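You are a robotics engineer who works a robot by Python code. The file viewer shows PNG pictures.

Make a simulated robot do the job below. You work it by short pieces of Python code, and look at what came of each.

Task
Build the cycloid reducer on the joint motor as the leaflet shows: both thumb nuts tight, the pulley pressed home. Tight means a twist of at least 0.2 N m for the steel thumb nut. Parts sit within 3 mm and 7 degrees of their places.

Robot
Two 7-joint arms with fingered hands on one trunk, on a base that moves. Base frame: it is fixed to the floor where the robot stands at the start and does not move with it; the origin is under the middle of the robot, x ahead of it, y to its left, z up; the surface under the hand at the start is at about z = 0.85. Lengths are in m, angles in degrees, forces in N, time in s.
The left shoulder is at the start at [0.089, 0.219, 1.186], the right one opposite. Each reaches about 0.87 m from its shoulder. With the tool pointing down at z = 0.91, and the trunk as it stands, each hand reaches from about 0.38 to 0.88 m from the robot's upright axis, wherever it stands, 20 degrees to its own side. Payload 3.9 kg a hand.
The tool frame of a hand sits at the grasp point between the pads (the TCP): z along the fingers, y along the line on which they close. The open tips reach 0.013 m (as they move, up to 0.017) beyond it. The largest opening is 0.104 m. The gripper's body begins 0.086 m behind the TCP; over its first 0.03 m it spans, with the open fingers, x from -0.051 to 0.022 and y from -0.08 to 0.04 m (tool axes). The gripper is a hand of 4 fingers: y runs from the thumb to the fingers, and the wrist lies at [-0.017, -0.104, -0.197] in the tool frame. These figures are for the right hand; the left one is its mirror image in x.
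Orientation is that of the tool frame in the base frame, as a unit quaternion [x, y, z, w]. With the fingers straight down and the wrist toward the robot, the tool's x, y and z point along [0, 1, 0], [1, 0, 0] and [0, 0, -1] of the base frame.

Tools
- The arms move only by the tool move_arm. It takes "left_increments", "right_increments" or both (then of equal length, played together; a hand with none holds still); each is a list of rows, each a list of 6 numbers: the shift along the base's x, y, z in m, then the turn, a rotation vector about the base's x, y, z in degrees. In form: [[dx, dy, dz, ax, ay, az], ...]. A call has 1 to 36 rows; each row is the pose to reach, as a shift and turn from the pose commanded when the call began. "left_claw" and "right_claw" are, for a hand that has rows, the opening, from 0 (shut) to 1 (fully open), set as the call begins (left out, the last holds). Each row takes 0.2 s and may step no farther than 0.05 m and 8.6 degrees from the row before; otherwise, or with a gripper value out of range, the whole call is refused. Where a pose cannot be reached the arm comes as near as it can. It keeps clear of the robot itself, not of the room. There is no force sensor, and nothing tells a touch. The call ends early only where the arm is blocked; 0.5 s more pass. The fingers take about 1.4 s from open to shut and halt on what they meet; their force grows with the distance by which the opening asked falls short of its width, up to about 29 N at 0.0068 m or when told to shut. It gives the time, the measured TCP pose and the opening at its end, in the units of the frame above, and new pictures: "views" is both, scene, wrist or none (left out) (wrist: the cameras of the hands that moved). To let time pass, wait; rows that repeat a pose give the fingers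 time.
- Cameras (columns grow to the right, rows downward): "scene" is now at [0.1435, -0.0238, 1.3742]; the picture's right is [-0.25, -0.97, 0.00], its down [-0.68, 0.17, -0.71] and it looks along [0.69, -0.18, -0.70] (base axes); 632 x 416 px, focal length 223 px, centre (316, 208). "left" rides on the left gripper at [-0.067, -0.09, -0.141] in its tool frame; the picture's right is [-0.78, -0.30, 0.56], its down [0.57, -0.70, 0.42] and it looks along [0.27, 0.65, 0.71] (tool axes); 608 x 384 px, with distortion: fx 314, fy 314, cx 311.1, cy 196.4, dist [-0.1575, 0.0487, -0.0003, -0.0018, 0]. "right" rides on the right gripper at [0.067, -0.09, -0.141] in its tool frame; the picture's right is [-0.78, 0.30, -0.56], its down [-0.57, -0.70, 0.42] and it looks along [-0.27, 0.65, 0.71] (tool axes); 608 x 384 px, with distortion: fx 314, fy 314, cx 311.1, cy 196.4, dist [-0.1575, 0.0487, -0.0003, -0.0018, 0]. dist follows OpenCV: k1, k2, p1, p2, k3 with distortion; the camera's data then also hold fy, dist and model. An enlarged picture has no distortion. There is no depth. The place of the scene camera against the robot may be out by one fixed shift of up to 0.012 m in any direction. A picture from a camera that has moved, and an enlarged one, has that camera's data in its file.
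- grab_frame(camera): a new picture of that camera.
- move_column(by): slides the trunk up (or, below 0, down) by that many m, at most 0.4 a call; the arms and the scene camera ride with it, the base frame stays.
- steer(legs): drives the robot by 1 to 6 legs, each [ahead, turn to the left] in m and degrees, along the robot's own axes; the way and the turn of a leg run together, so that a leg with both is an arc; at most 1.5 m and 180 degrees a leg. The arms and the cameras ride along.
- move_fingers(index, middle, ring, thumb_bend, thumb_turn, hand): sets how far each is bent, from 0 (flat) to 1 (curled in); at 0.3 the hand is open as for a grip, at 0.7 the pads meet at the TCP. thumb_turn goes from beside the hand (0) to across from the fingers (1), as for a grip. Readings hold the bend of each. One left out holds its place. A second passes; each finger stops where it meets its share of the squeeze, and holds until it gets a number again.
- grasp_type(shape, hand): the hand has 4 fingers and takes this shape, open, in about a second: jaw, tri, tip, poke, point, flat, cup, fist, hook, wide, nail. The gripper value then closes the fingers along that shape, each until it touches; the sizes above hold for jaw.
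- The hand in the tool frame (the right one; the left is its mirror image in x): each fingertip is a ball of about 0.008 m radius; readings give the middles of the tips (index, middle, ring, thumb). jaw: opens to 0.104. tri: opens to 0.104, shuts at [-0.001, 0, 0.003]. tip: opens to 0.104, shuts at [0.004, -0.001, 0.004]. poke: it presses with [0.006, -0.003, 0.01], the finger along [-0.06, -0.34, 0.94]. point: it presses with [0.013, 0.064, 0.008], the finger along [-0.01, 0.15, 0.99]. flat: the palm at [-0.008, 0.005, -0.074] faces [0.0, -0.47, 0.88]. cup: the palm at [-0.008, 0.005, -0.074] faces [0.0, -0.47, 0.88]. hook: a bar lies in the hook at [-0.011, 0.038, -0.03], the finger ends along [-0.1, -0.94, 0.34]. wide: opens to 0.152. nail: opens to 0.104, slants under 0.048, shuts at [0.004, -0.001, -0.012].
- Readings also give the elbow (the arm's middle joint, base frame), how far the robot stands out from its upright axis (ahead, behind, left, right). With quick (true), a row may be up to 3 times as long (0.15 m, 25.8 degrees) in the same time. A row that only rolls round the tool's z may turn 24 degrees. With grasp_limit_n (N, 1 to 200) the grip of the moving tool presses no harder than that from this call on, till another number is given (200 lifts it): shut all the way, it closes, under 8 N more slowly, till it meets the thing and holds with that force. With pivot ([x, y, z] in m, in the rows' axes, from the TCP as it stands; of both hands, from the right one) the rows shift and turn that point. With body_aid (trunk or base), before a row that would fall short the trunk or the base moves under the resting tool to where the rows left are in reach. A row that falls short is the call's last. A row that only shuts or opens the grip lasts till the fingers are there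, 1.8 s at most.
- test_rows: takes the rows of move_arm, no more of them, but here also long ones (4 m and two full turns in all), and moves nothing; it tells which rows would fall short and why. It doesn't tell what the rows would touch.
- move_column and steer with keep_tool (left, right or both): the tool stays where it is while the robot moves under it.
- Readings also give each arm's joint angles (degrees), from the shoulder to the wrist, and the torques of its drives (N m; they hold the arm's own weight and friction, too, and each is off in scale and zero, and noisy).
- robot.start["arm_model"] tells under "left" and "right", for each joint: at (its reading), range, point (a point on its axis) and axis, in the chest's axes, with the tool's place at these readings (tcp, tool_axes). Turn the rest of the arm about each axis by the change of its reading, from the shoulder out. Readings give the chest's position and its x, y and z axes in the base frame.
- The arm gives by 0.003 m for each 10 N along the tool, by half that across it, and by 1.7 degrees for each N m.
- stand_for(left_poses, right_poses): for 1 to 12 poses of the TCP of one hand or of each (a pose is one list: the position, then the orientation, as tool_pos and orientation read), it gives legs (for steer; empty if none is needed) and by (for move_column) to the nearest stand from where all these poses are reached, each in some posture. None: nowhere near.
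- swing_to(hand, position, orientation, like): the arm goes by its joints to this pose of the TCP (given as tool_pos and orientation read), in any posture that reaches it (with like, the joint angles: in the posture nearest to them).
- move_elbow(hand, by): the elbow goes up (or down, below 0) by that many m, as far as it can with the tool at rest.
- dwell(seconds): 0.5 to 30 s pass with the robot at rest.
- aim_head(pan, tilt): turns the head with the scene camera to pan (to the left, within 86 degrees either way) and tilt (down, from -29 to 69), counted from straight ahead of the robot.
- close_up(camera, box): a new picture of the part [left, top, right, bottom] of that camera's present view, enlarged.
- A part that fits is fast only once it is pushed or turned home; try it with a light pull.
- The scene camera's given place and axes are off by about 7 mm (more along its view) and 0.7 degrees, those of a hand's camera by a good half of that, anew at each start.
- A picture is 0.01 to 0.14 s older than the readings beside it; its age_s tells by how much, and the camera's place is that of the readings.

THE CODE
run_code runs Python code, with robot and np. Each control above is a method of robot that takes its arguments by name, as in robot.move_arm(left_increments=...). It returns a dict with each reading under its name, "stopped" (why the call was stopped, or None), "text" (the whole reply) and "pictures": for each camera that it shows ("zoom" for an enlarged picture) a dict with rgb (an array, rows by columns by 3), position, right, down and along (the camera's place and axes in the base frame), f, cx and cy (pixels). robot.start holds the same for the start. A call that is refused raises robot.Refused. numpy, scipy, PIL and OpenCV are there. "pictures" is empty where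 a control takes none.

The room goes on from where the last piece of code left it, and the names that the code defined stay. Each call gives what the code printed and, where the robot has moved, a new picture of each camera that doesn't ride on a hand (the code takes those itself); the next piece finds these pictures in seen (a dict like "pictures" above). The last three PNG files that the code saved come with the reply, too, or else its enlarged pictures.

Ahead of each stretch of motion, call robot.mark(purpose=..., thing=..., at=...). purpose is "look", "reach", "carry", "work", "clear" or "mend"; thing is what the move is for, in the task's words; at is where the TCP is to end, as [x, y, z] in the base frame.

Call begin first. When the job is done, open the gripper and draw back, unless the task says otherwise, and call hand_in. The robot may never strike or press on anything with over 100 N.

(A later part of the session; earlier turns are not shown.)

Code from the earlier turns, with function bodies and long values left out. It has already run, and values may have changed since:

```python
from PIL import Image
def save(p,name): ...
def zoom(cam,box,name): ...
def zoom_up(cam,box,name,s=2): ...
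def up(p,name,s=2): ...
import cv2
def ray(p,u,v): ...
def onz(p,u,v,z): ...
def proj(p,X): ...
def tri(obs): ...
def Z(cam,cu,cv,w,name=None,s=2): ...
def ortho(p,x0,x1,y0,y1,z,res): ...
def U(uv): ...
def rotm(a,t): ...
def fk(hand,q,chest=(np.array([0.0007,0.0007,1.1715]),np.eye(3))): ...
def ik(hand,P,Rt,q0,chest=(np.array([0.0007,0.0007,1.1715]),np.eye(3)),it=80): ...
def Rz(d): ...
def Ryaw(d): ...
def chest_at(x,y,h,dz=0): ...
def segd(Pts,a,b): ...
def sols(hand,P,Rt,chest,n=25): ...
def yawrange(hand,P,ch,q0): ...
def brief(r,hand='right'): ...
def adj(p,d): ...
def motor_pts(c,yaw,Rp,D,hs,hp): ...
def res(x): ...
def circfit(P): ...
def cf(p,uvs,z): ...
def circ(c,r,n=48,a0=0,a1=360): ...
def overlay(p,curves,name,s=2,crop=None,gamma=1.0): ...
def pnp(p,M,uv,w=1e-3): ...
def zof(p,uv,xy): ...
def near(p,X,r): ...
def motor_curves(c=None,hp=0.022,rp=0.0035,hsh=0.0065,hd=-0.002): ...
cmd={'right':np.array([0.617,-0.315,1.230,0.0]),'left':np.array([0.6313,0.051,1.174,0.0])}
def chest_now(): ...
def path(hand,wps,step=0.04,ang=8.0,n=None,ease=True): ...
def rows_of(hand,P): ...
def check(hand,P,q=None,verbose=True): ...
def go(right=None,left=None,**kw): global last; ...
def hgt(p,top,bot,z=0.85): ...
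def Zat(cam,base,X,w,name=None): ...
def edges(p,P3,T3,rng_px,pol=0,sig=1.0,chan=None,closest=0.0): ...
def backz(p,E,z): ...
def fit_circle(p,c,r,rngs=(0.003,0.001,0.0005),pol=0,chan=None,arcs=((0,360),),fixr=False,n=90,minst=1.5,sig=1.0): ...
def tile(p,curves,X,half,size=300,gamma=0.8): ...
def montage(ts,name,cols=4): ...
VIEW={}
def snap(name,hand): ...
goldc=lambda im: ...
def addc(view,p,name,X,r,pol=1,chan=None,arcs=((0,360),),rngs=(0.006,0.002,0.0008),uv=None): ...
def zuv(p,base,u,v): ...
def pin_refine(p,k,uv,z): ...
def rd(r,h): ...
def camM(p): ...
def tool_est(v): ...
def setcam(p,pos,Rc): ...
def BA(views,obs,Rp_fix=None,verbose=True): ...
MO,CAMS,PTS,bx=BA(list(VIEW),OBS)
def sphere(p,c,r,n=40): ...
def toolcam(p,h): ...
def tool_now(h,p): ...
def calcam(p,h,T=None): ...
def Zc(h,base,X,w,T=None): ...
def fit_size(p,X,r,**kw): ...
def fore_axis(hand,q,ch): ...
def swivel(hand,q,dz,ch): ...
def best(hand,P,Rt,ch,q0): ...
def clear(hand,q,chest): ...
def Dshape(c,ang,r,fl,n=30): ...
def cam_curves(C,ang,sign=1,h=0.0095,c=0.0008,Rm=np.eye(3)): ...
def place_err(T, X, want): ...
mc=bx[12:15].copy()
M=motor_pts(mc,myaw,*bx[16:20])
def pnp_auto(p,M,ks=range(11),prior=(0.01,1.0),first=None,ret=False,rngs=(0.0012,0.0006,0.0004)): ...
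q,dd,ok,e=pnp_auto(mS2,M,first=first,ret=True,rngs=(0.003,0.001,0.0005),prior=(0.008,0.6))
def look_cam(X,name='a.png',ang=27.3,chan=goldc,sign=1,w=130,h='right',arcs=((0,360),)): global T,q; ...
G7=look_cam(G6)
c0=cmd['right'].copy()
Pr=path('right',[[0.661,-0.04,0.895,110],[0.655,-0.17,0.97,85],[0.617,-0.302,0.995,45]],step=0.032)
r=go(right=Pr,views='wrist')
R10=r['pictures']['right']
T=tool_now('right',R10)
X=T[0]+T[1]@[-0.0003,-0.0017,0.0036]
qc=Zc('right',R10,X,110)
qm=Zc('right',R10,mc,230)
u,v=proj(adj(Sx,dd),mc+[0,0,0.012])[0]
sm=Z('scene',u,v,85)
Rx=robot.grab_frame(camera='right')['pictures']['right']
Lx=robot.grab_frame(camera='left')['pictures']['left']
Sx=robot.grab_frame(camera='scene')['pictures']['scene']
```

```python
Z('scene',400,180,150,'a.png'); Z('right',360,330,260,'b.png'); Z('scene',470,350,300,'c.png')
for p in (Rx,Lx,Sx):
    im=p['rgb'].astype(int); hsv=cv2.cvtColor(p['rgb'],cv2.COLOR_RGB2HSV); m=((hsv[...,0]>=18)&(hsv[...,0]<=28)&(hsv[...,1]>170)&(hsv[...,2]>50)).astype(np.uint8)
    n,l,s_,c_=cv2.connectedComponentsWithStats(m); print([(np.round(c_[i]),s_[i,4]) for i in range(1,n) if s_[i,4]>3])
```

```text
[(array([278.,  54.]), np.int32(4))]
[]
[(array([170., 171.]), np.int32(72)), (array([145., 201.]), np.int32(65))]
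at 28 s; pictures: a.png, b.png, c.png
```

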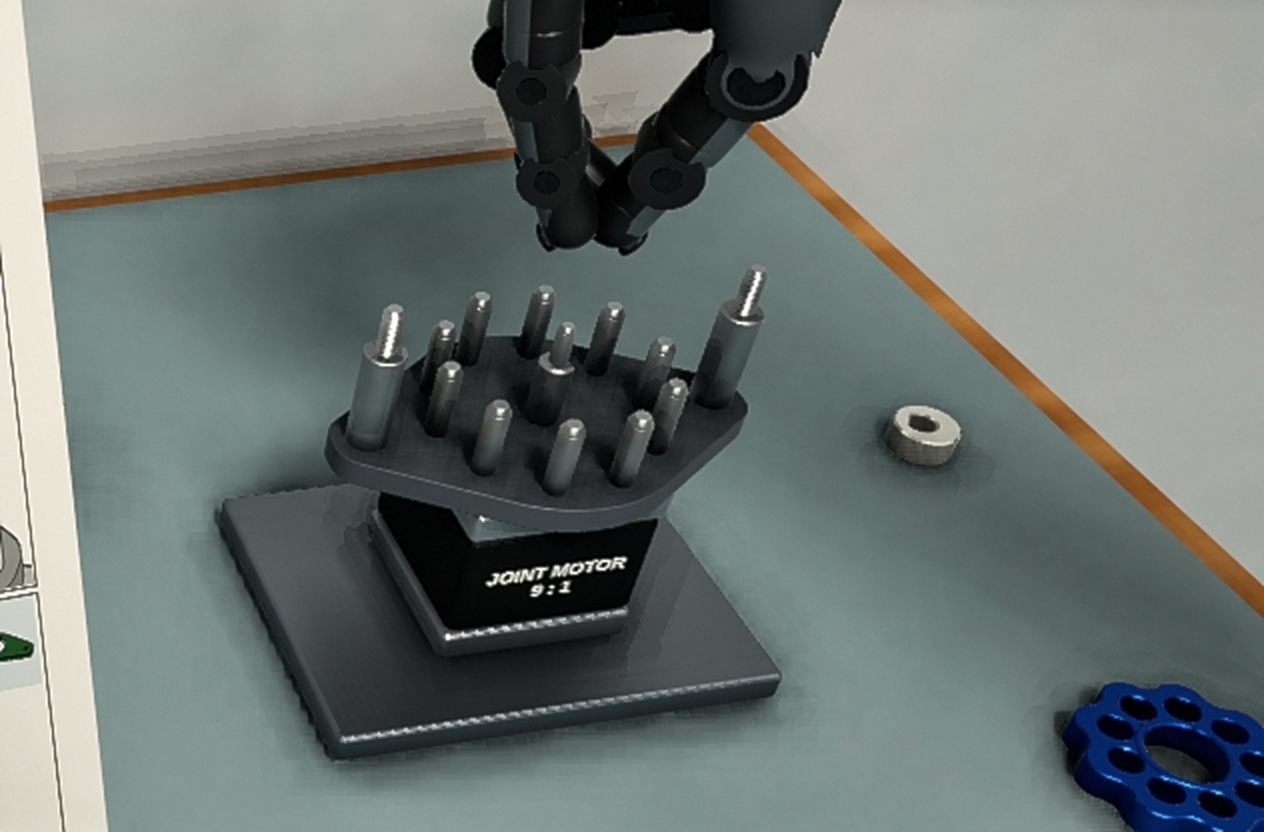

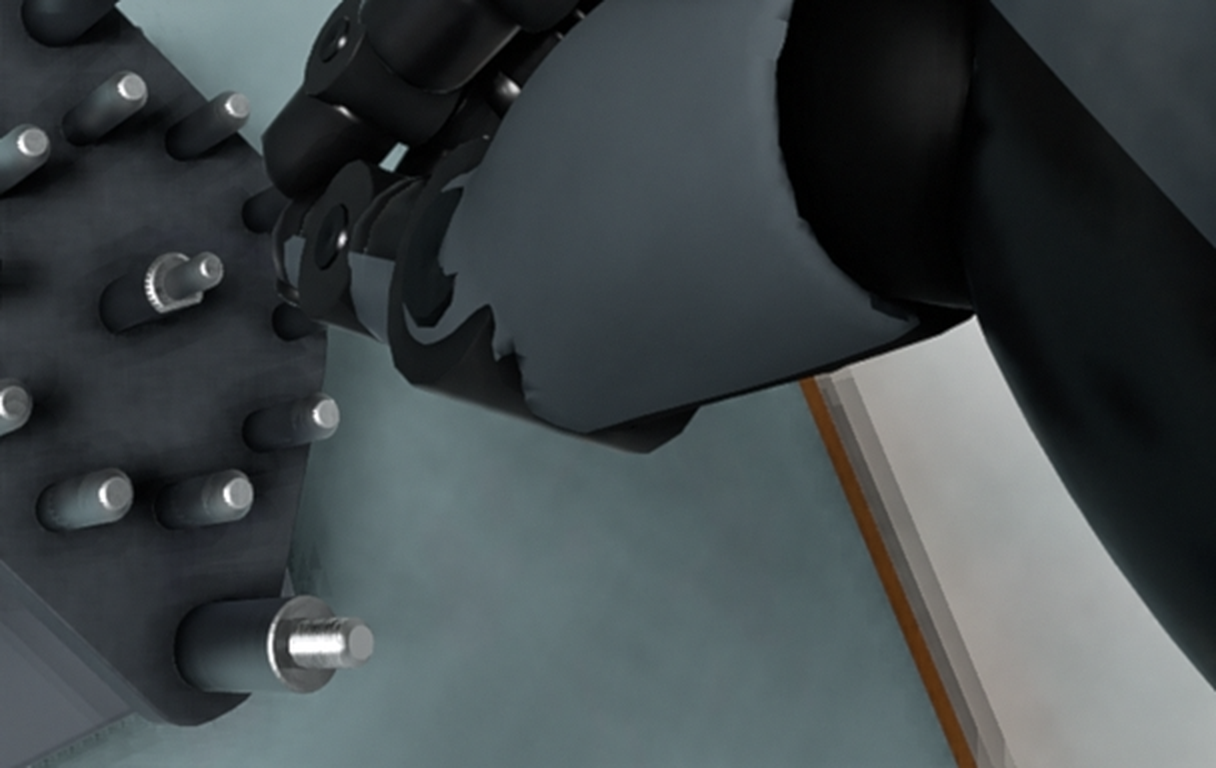

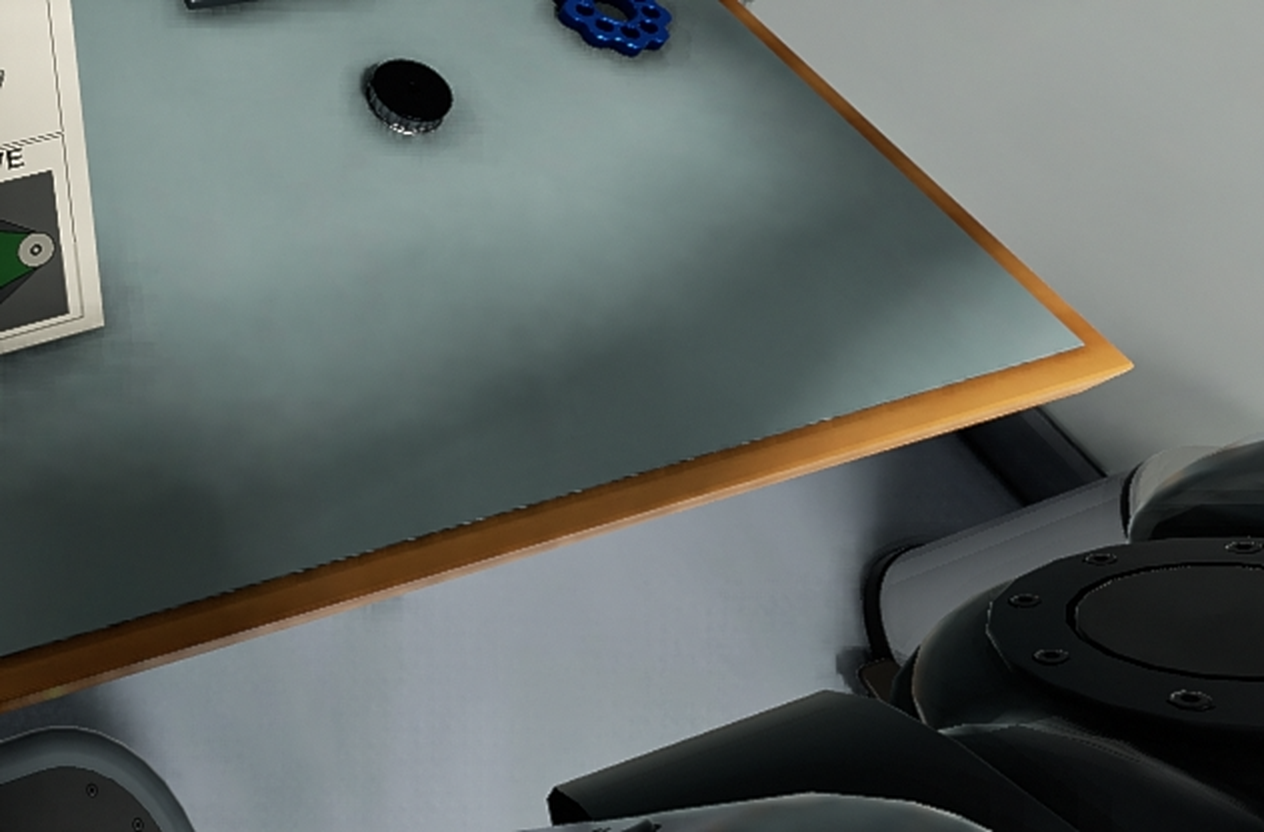

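```python
up(R10,'a.png')
c10=calcam(Rx,'right'); cl=calcam(Lx,'left'); cs=adj(Sx,dd)
ims=[]
for p in (c10,cl,cs):
    im=ortho(p,0.28,0.93,-0.6,0.6,0.855,0.0015); ims.append(im)
Image.fromarray(np.vstack(ims)).save('b.png')
print(r['text'][:200])
```

```text
time: 25.6
left_tool_pos: [0.6576, 0.3705, 1.209]
left_orientation: [0.792, 0.611, -0.001, 0.003]
left_grip_width: 0.1038
left_shape: jaw
left_bend: [0.3, 0.3, 0.3, 0.3, 0.98]
left_fingertips: [[-0.01
at 28 s; pictures: a.png, b.png
```

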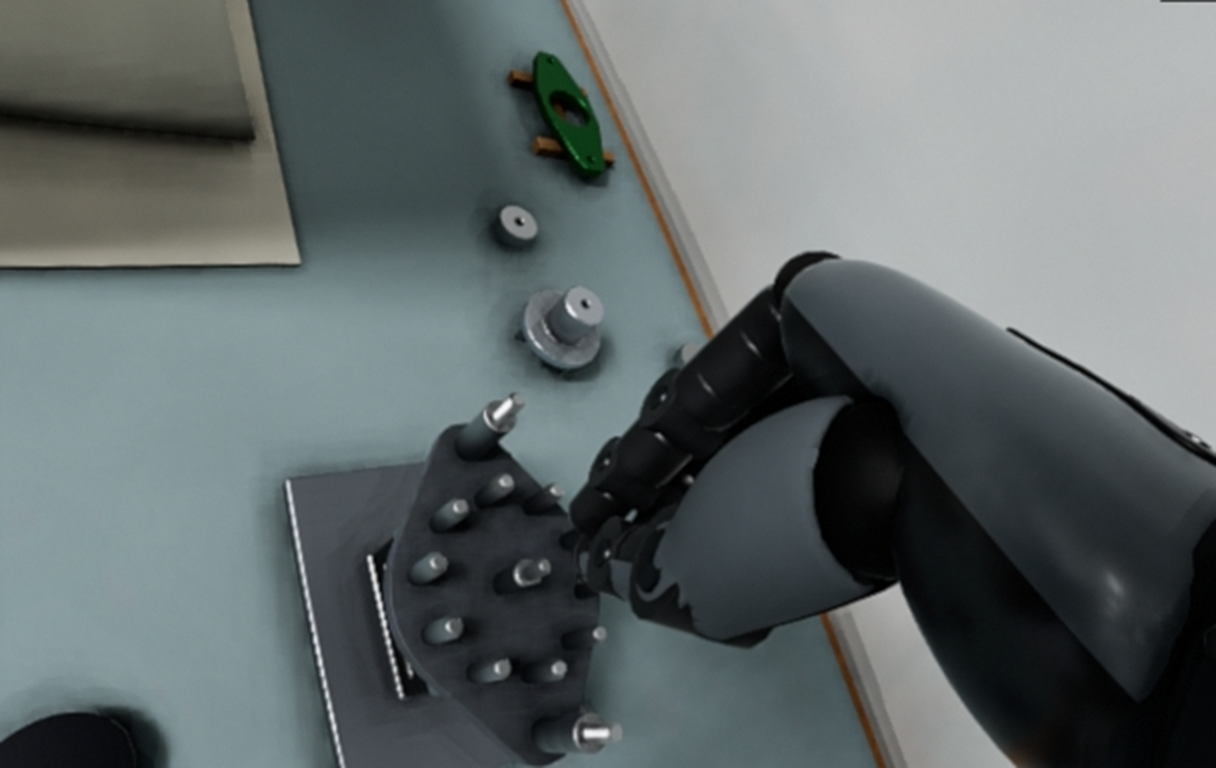

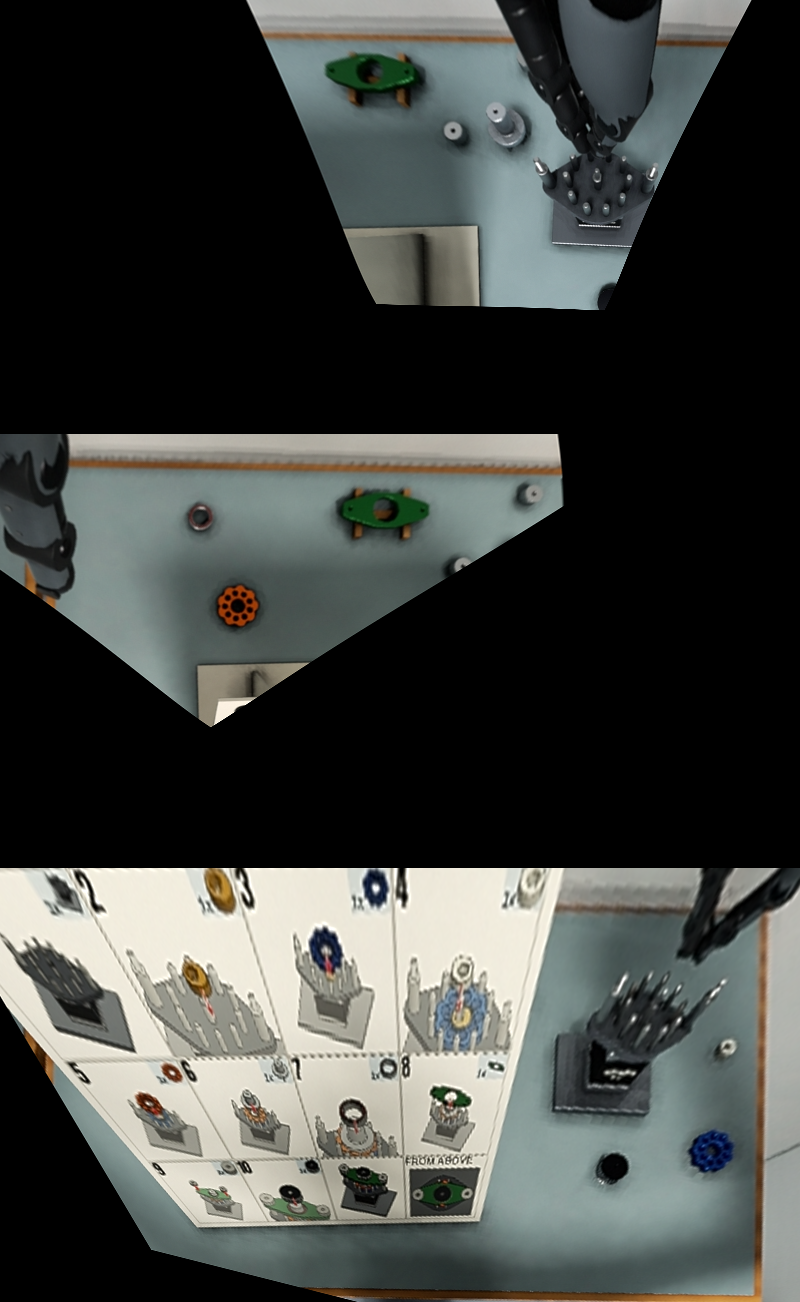

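```python
robot.mark(purpose='mend',thing='gold cam (fell; look behind the motor)',at=[0.735,-0.35,1.01])
Pr=path('right',[[0.735,-0.35,1.01,50]]); check('right',Pr)
r=go(right=Pr,right_claw=0.4,views='wrist'); R11=r['pictures']['right']; up(R11,'a.png')
```

```text
right 5 rows; min clearance {'fore': 0.245, 'wrist': 0.245, 'upper': 0.307, 'hand': 0.222, 'cam': 0.212, 'low': 1.043, 'motor': 0.203} end q [ 57.  67. -20.  80.  95. -89. -27.] elbow [ 0.3631 -0.4491  1.0528]
right t 29.4 cmd [ 0.735 -0.35   1.01  50.   ] read-cmd mm [3.4 1.6 1.1] fk-cmd [ 0.7 -0.5  2.5] rot [ 0.11 -0.04  0.23] grip 0.0399 chest [0.0976, 0.0001, 1.0607]
   q [56.7, 66.1, -19.1, 79.9, 94.2, -89.6, -27.5] tau [13.78, 9.72, 7.42, 3.3, -0.28, 0.72, 0.11]
at 29 s; pictures: scene, a.png
```

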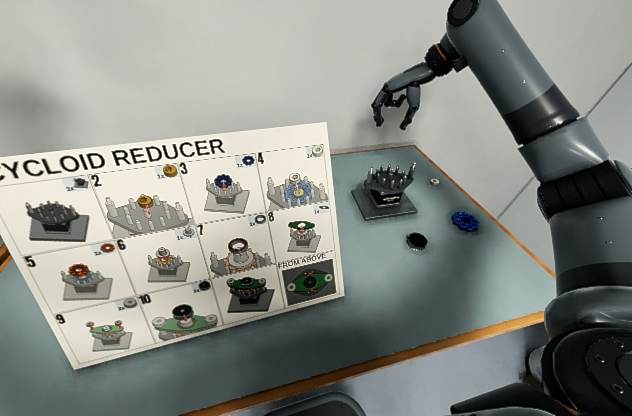

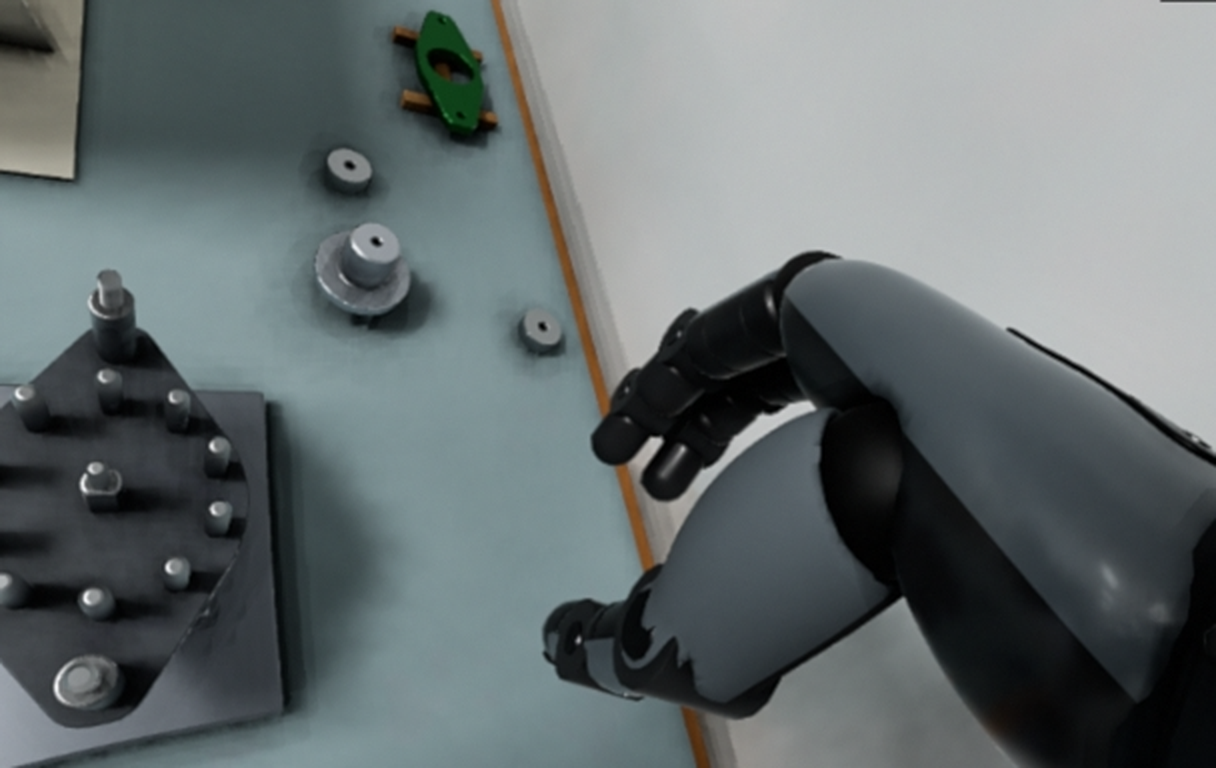

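```python
for tg in ([0.70,0.10,1.12,-90],[0.68,0.08,1.15,-110],[0.72,0.14,1.12,-70],[0.68,0.06,1.17,-90]):
    P=path('left',[[0.69,0.26,1.19,0.6*tg[3]],tg]); print(tg,end=' '); check('left',P); print('   ',robot.test_rows(left_increments=rows_of('left',P))['text'][:150], 'cam',np.array(tg[:3])+Ryaw(tg[3])@MO['left'][0])
```

```text
[0.7, 0.1, 1.12, -90] left 12 rows; min clearance {'fore': 0.048, 'wrist': 0.248, 'upper': 0.082, 'hand': 0.154, 'cam': 0.165, 'low': 1.099, 'motor': 0.556} end q [  84.   41.  -25.   72.  102. -106.  -34.] elbow [0.4585 0.3202 1.1061]
    every row is in reach
left fingertips at the last pose, as now bent (base frame): [[0.686, 0.042, 1.117], [0.709, 0.041, 1.116], [0.733, 0.041, 1.12], cam [0.6328 0.192  1.2612]
[0.68, 0.08, 1.15, -110] left 14 rows; min clearance {'fore': 0.067, 'wrist': 0.287, 'upper': 0.094, 'hand': 0.156, 'cam': 0.198, 'low': 1.129, 'motor': 0.552} end q [  93.   36.  -28.   59.  110. -115.  -49.] elbow [0.4637 0.2827 1.1455]
    every row is in reach
left fingertips at the last pose, as now bent (base frame): [[0.647, 0.029, 1.147], [0.668, 0.02, 1.146], [0.691, 0.012, 1.15],  cam [0.6483 0.1894 1.2912]
[0.72, 0.14, 1.12, -70] left 9 rows; min clearance {'fore': 0.062, 'wrist': 0.234, 'upper': 0.102, 'hand': 0.172, 'cam': 0.162, 'low': 1.095, 'motor': 0.578} end q [ 80.  48. -26.  78.  96. -99. -21.] elbow [0.4441 0.3532 1.0998]
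    every row is in reach
left fingertips at the last pose, as now bent (base frame): [[0.727, 0.081, 1.117], [0.749, 0.088, 1.116], [0.772, 0.096, 1.12], cam [0.6254 0.2034 1.2612]
[0.68, 0.06, 1.17, -90] left 12 rows; min clearance {'fore': 0.066, 'wrist': 0.282, 'upper': 0.091, 'hand': 0.169, 'cam': 0.203, 'low': 1.126, 'motor': 0.553} end q [  91.   38.  -26.   70.  102. -107.  -28.] elbow [0.4626 0.2941 1.1369]
    every row is in reach
left fingertips at the last pose, as now bent (base frame): [[0.666, 0.002, 1.167], [0.689, 0.001, 1.166], [0.713, 0.001, 1.17], cam [0.6128 0.152  1.3112]
at 29 s; pictures: scene
```

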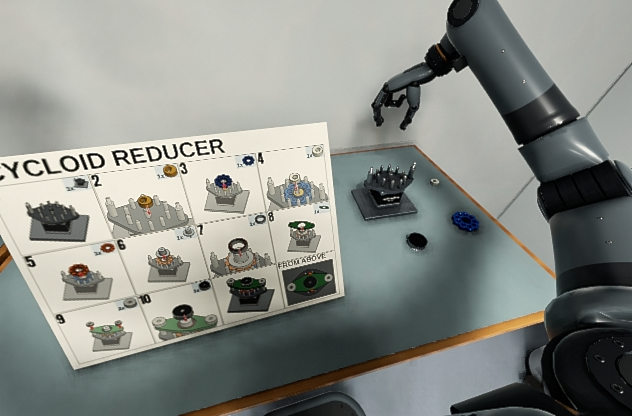

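```python
def findgold(p):
    hsv=cv2.cvtColor(p['rgb'],cv2.COLOR_RGB2HSV); m=((hsv[...,0]>=18)&(hsv[...,0]<=30)&(hsv[...,1]>150)&(hsv[...,2]>35)).astype(np.uint8)
    n,l,s_,c_=cv2.connectedComponentsWithStats(m); return [(np.round(c_[i]),int(s_[i,4])) for i in range(1,n) if s_[i,4]>1]
robot.mark(purpose='mend',thing='gold cam (fell; look at the floor)',at=[0.735,-0.35,1.01])
r=robot.aim_head(pan=0,tilt=69); last=r; Sh=r['pictures']['scene']; up(Sh,'a.png'); print(findgold(Sh),Sh['position'])
```

```text
[(array([197.,  26.]), 149), (array([  8., 188.]), 41), (array([  2., 227.]), 23), (array([ 55., 236.]), 2), (array([ 47., 238.]), 66), (array([ 88., 239.]), 9), (array([118., 240.]), 3), (array([126., 240.]), 2), (array([558., 249.]), 238), (array([516., 249.]), 4)] [0.2123 0.0004 1.2276]
at 31 s; pictures: scene, a.png
```

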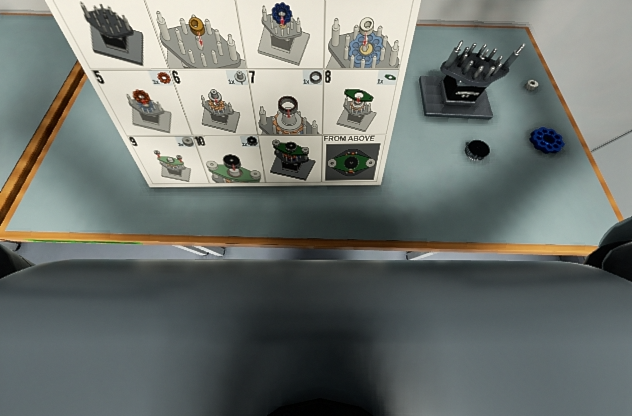

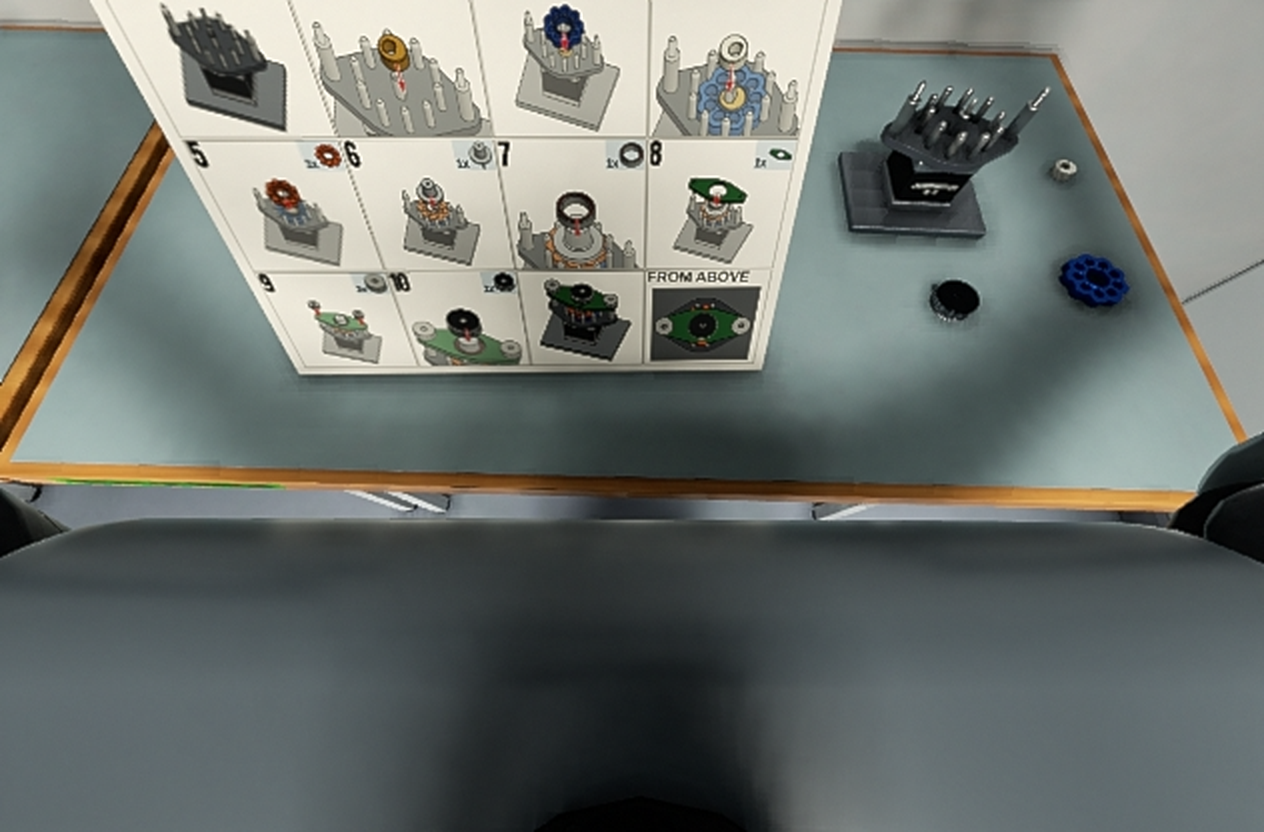

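```python
for tg in ([0.66,0.03,0.92,150],[0.68,0.02,0.92,135],[0.67,0.04,0.90,125],[0.69,0.04,0.91,120]):
    P=path('right',[[0.68,-0.15,0.97,0.75*tg[3]],tg]); print(tg,end=' '); check('right',P); print('   cam',np.array(tg[:3])+Ryaw(tg[3])@MO['right'][0])
```

```text
[0.66, 0.03, 0.92, 150] right 15 rows; min clearance {'fore': 0.043, 'wrist': 0.163, 'upper': 0.094, 'hand': 0.152, 'cam': 0.139, 'low': 1.016, 'motor': 0.098} end q [  80.   17.  -40.   58.  103. -114.  -87.] elbow [ 0.4763 -0.2058  1.0432]
   cam [ 0.6993 -0.0704  1.0608]
[0.68, 0.02, 0.92, 135] right 13 rows; min clearance {'fore': 0.059, 'wrist': 0.156, 'upper': 0.114, 'hand': 0.155, 'cam': 0.128, 'low': 1.012, 'motor': 0.095} end q [  78.   20.  -39.   60.  102. -107.  -76.] elbow [ 0.4757 -0.2272  1.0385]
   cam [ 0.6919 -0.0871  1.0608]
[0.67, 0.04, 0.9, 125] right 13 rows; min clearance {'fore': 0.061, 'wrist': 0.132, 'upper': 0.129, 'hand': 0.149, 'cam': 0.105, 'low': 1.0, 'motor': 0.091} end q [ 73.  22. -40.  70. 100. -99. -65.] elbow [ 0.4706 -0.244   1.015 ]
   cam [ 0.6632 -0.0676  1.0408]
[0.69, 0.04, 0.91, 120] right 12 rows; min clearance {'fore': 0.062, 'wrist': 0.132, 'upper': 0.122, 'hand': 0.15, 'cam': 0.103, 'low': 1.004, 'motor': 0.092} end q [ 75.  22. -40.  65.  99. -97. -63.] elbow [ 0.4734 -0.2367  1.0267]
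   cam [ 0.6738 -0.0665  1.0508]
at 31 s; pictures: none, as the robot has not moved
```

```python
robot.mark(purpose='mend',thing='gold cam (fell; look under the leaflet)',at=[0.675,0.04,0.905])
P=path('right',[[0.68,-0.15,0.97,94],[0.675,0.04,0.905,124]]); check('right',P)
r=go(right=P,views='wrist'); R12=r['pictures']['right']; up(R12,'a.png'); print(findgold(R12))
```

```text
right 13 rows; min clearance {'fore': 0.061, 'wrist': 0.135, 'upper': 0.127, 'hand': 0.151, 'cam': 0.107, 'low': 1.003, 'motor': 0.091} end q [ 74.  22. -40.  68. 100. -99. -65.] elbow [ 0.4717 -0.2416  1.0192]
right t 33.7 cmd [  0.675   0.04    0.905 124.   ] read-cmd mm [-1.4  2.4 -1.9] fk-cmd [-2.7  0.6 -1.1] rot [-0.03  0.11  0.08] grip 0.0399 chest [0.0979, 0.0001, 1.0637]
   q [72.6, 22.1, -39.6, 69.7, 98.9, -98.5, -64.1] tau [16.83, 4.61, 7.08, 4.2, 0.09, 0.29, 0.09]
[(array([497.,  63.]), 8), (array([527.,  82.]), 135)]
at 34 s; pictures: scene, a.png
```

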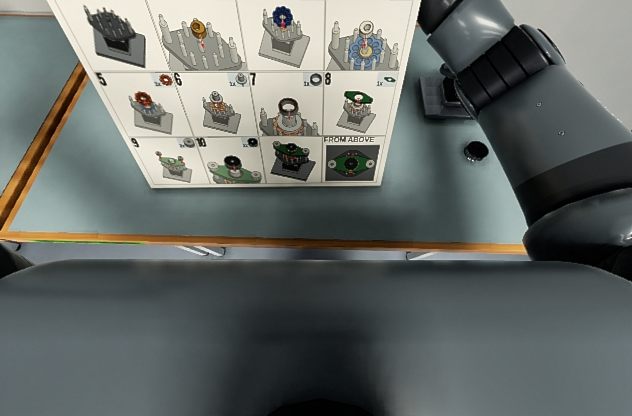

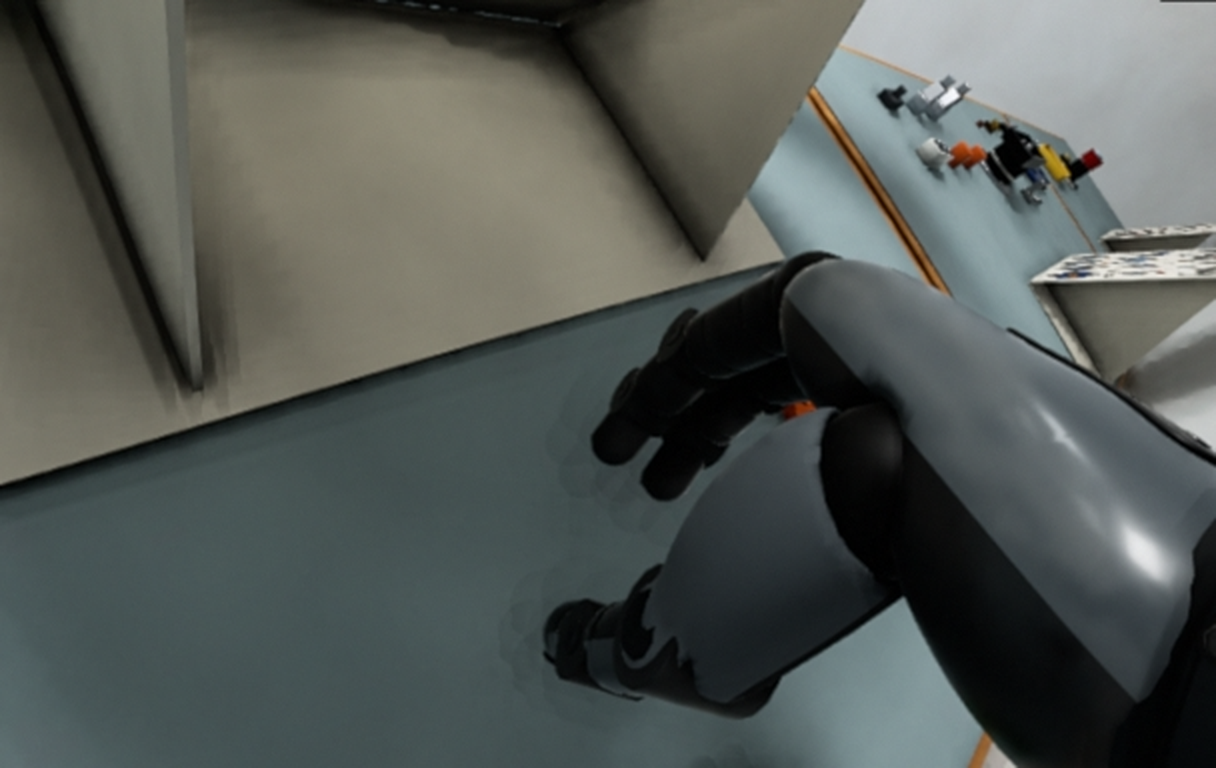

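```python
c12=calcam(R12,'right'); im=ortho(c12,0.38,0.75,-0.2,0.4,0.855,0.0008); im2=ortho(c10,0.38,0.75,-0.2,0.4,0.855,0.0008)
Image.fromarray(np.vstack([im,im2])).save('a.png')
Z('right',490,90,220,'b.png'); Z('left',540,330,140,'c.png');
```

```text
at 34 s; pictures: a.png, b.png, c.png
```

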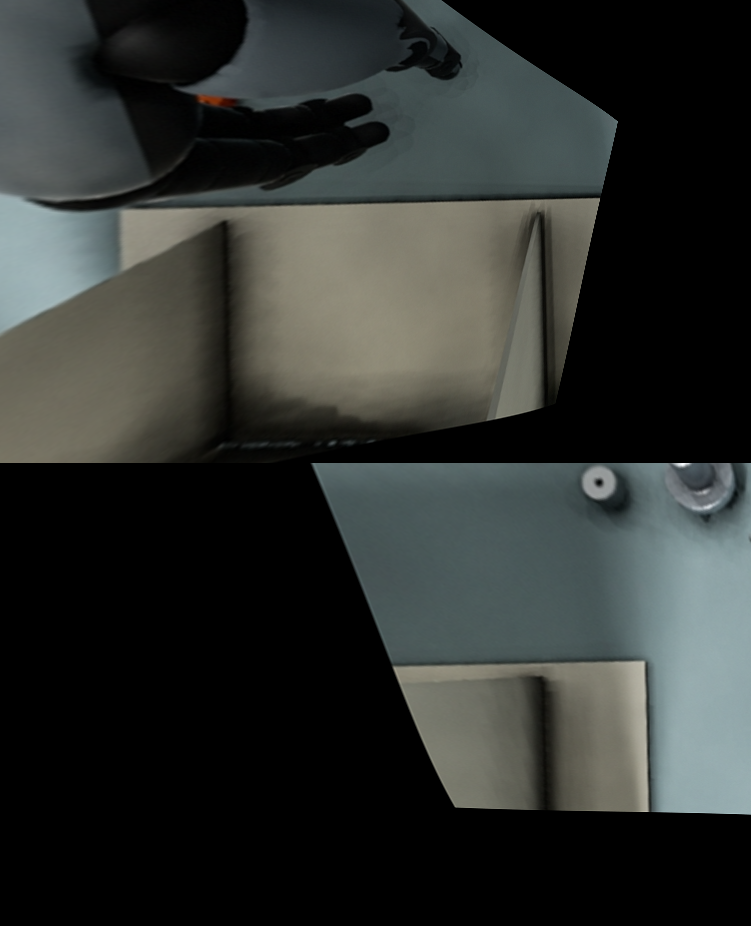

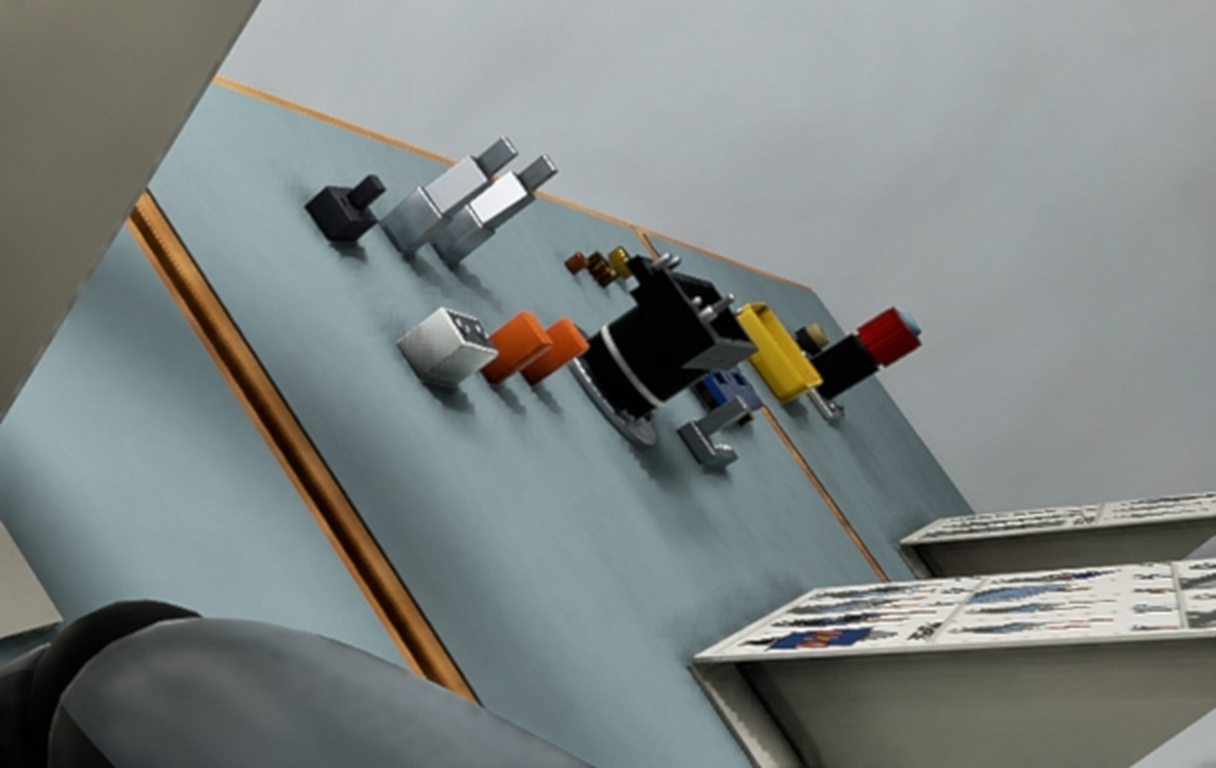

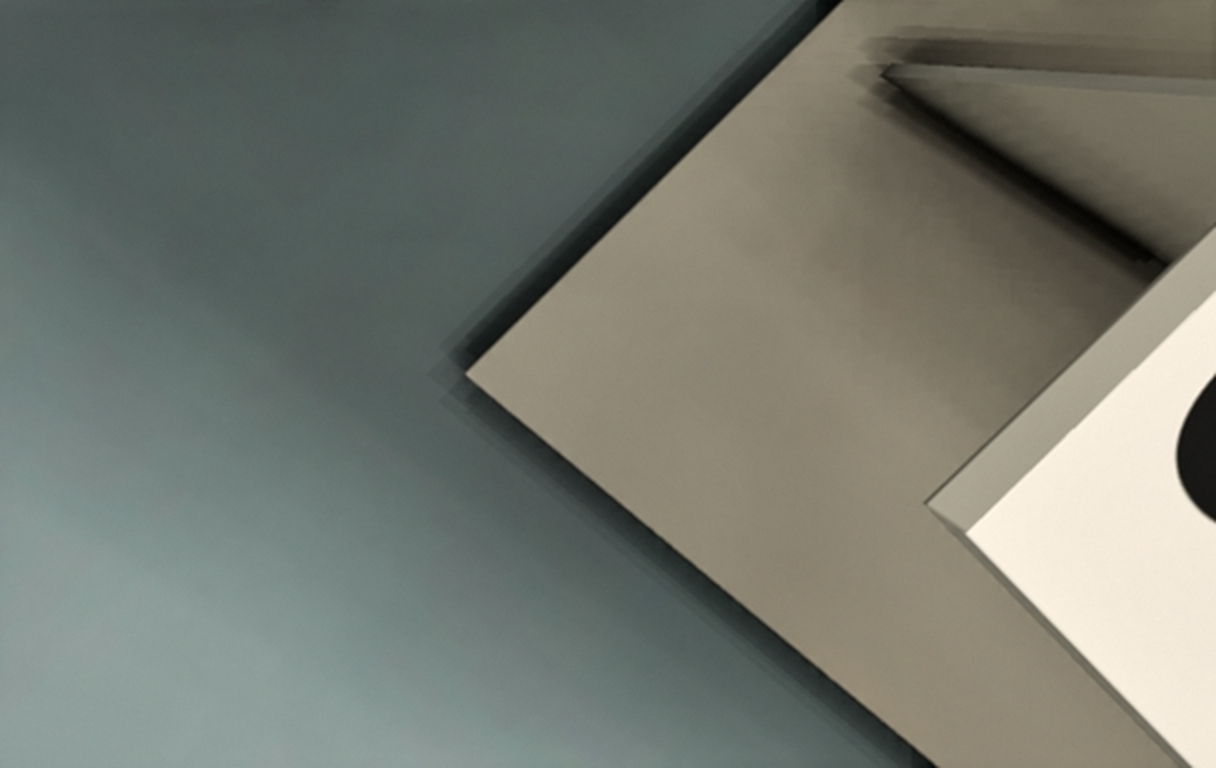

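```python
robot.mark(purpose='mend',thing='gold cam (fell; last corner under the leaflet)',at=[0.61,-0.24,1.03])
P=path('right',[[0.675,-0.07,0.93,115],[0.655,-0.17,1.0,102],[0.61,-0.24,1.03,85]]); check('right',P)
r=go(right=P,views='wrist'); R13=r['pictures']['right']; up(R13,'a.png'); print(findgold(R13))
```

```text
right 10 rows; min clearance {'fore': 0.068, 'wrist': 0.14, 'upper': 0.144, 'hand': 0.129, 'cam': 0.122, 'low': 0.999, 'motor': 0.088} end q [ 49.  68. -10. 104. 115. -99. -35.] elbow [ 0.3424 -0.462   1.0397]
right t 36.1 cmd [ 0.61 -0.24  1.03 85.  ] read-cmd mm [ 2.5  1.7 -0.3] fk-cmd [ 0.5 -0.2  0.2] rot [ 0.1  -0.23  0.07] grip 0.0399 chest [0.0979, -0.0001, 1.0641]
   q [48.7, 68.5, -10.3, 104.5, 114.7, -98.4, -34.9] tau [12.65, 7.92, 6.92, 0.9, -0.15, 0.47, 0.04]
[]
at 36 s; pictures: scene, a.png
```

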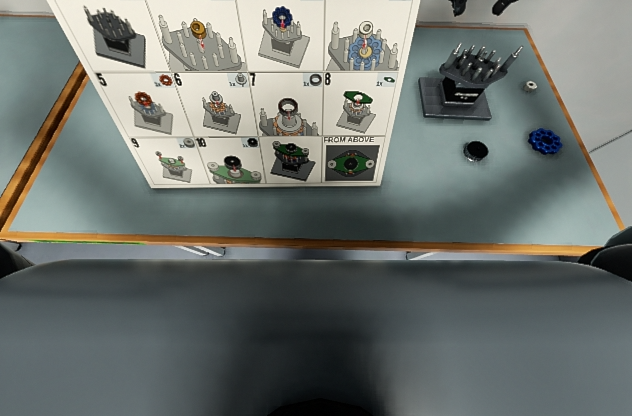

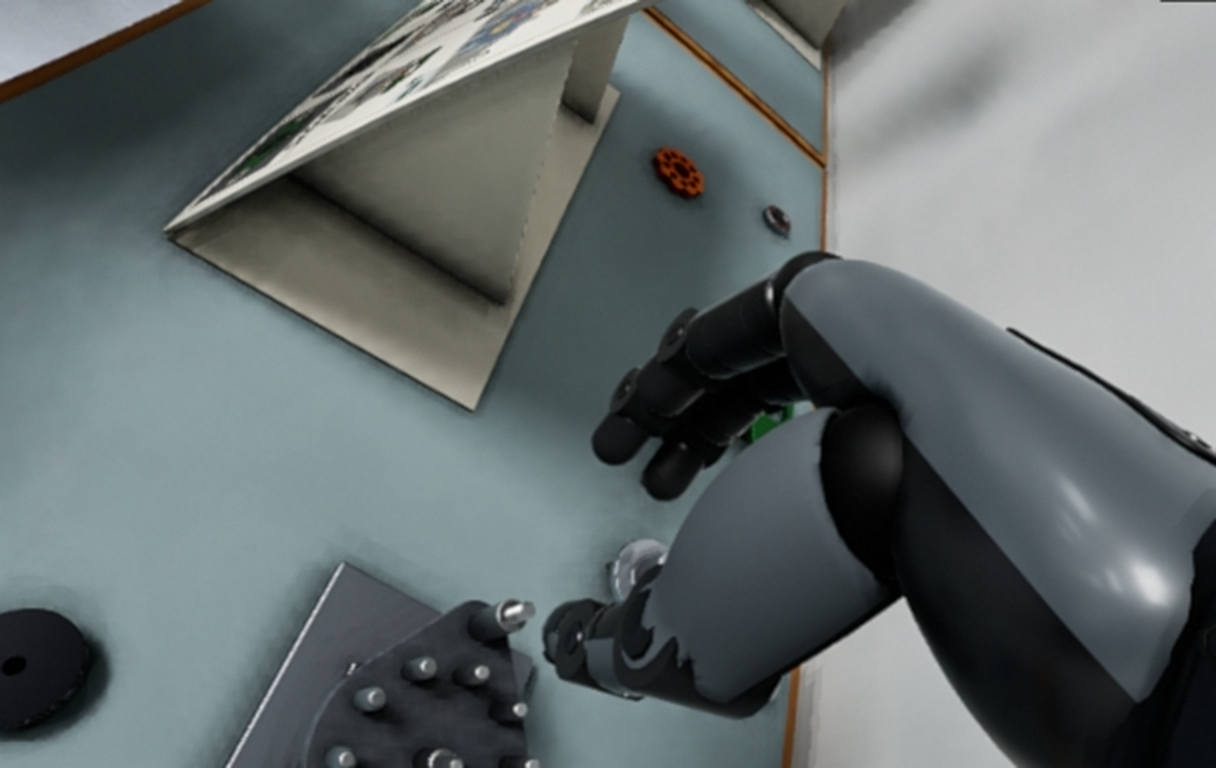

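```python
robot.mark(purpose='mend',thing='gold cam (fell; search the floor)',at=[0.61,-0.24,1.03])
r=robot.aim_head(pan=-86,tilt=35); last=r; Sa=r['pictures']['scene']; up(Sa,'a.png'); print(findgold(Sa),Sa['position'])
```

```text
[] [ 0.1567 -0.1039  1.2821]
at 38 s; pictures: scene, a.png
```

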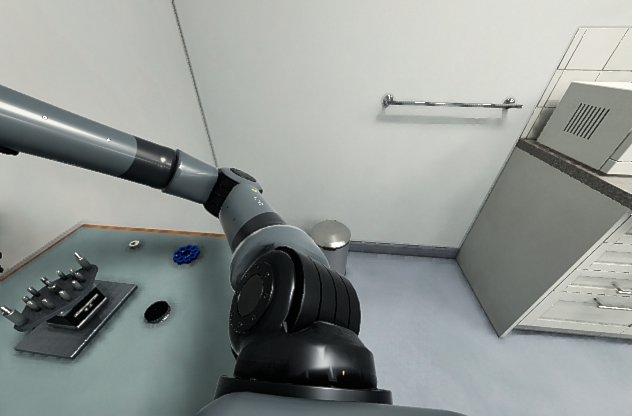

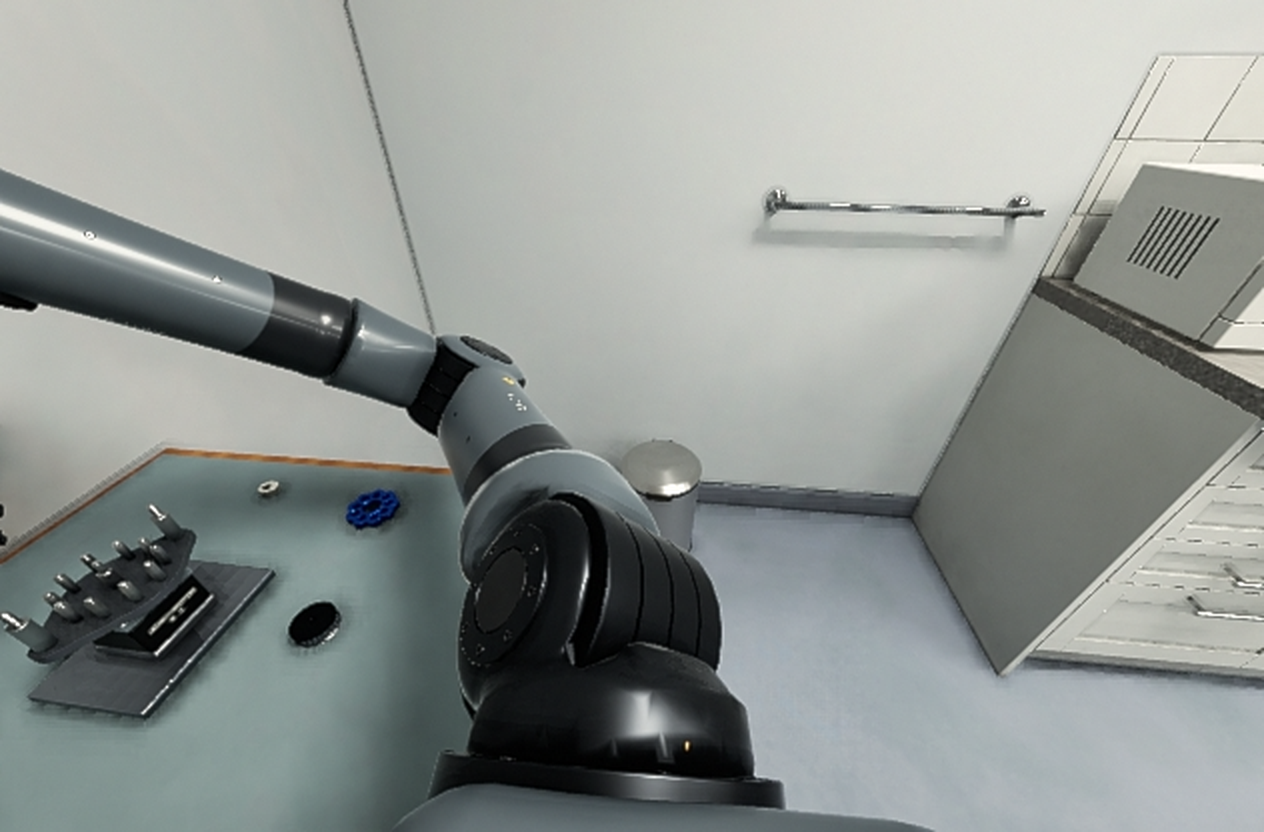

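```python
print([onz(Sa,*U(uv),0) for uv in ((1003,674),(913,518),(700,503),(1263,680))])
r=robot.aim_head(pan=-14,tilt=44)
robot.mark(purpose='mend',thing='gold cam (fell; search under the table)',at=[0.01,-0.24,1.03])
r=robot.steer(legs=[[-0.6,0]]); last=r; Sb=r['pictures']['scene']; up(Sb,'a.png'); print(findgold(Sb),Sb['position']); brief(r); print(r['text'][-400:])
```

```text
[array([-0.8148, -0.7737,  0.    ]), array([-0.8159, -1.339 ,  0.    ]), array([-0.0156, -1.3567,  0.    ]), array([-1.5109, -0.8102,  0.    ])]
[(array([422.,  47.]), 4), (array([208.,  66.]), 7), (array([197.,  79.]), 11), (array([174., 175.]), 2), (array([123., 183.]), 184), (array([166., 176.]), 3), (array([ 96., 194.]), 3), (array([  0., 196.]), 2)] [-0.3484 -0.0241  1.266 ]
t 43.4 stopped None
  right tool_pos [0.0199, -0.2414, 1.0281]
  right orientation [0.046, 0.999, 0.0, 0.001]
  right grip_width 0.0399
  right shape tri
  right bend [0.54, 0.54, 0.95, 0.55, 1.0]
  right fingertips [[0.0085, 0.0293, 0.0039], [-0.0105, 0.029, 0.0038], [-0.0295, -0.0066, -0.0545], [0.0003, -0.0303, 0.0035]]
  right joint angles [48.9, 68.4, -10.5, 104.3, 114.7, -98.5, -35.0]
  right joint torques [12.59, 7.87, 7.22, 0.93, 0.02, 0.43, 0.09]
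  right elbow [-0.2528, -0.4642, 1.04]
  chest [-0.4924, -0.0004, 1.0635] base [-0.4916, -0.001, -0.4]
 -98.5, -35.0]
right_joint torques: [12.59, 7.87, 7.22, 0.93, 0.02, 0.43, 0.09]
right_elbow: [-0.2528, -0.4642, 1.04]
trunk travel left (down, up): [-0.516, 0.424]
robot x, y, heading: [-0.4916, -0.001, -0.4]
stands out: [0.642, 0.235, 0.532, 0.541]
chest position: [-0.4924, -0.0004, 1.0635]
chest axes: [[1.0, -0.0042, -0.0011], [0.0042, 1.0, 0.0], [0.0011, 0.0, 1.0]]
head pan, tilt: [-14.1, 44.1]
at 43 s; pictures: scene, a.png
```

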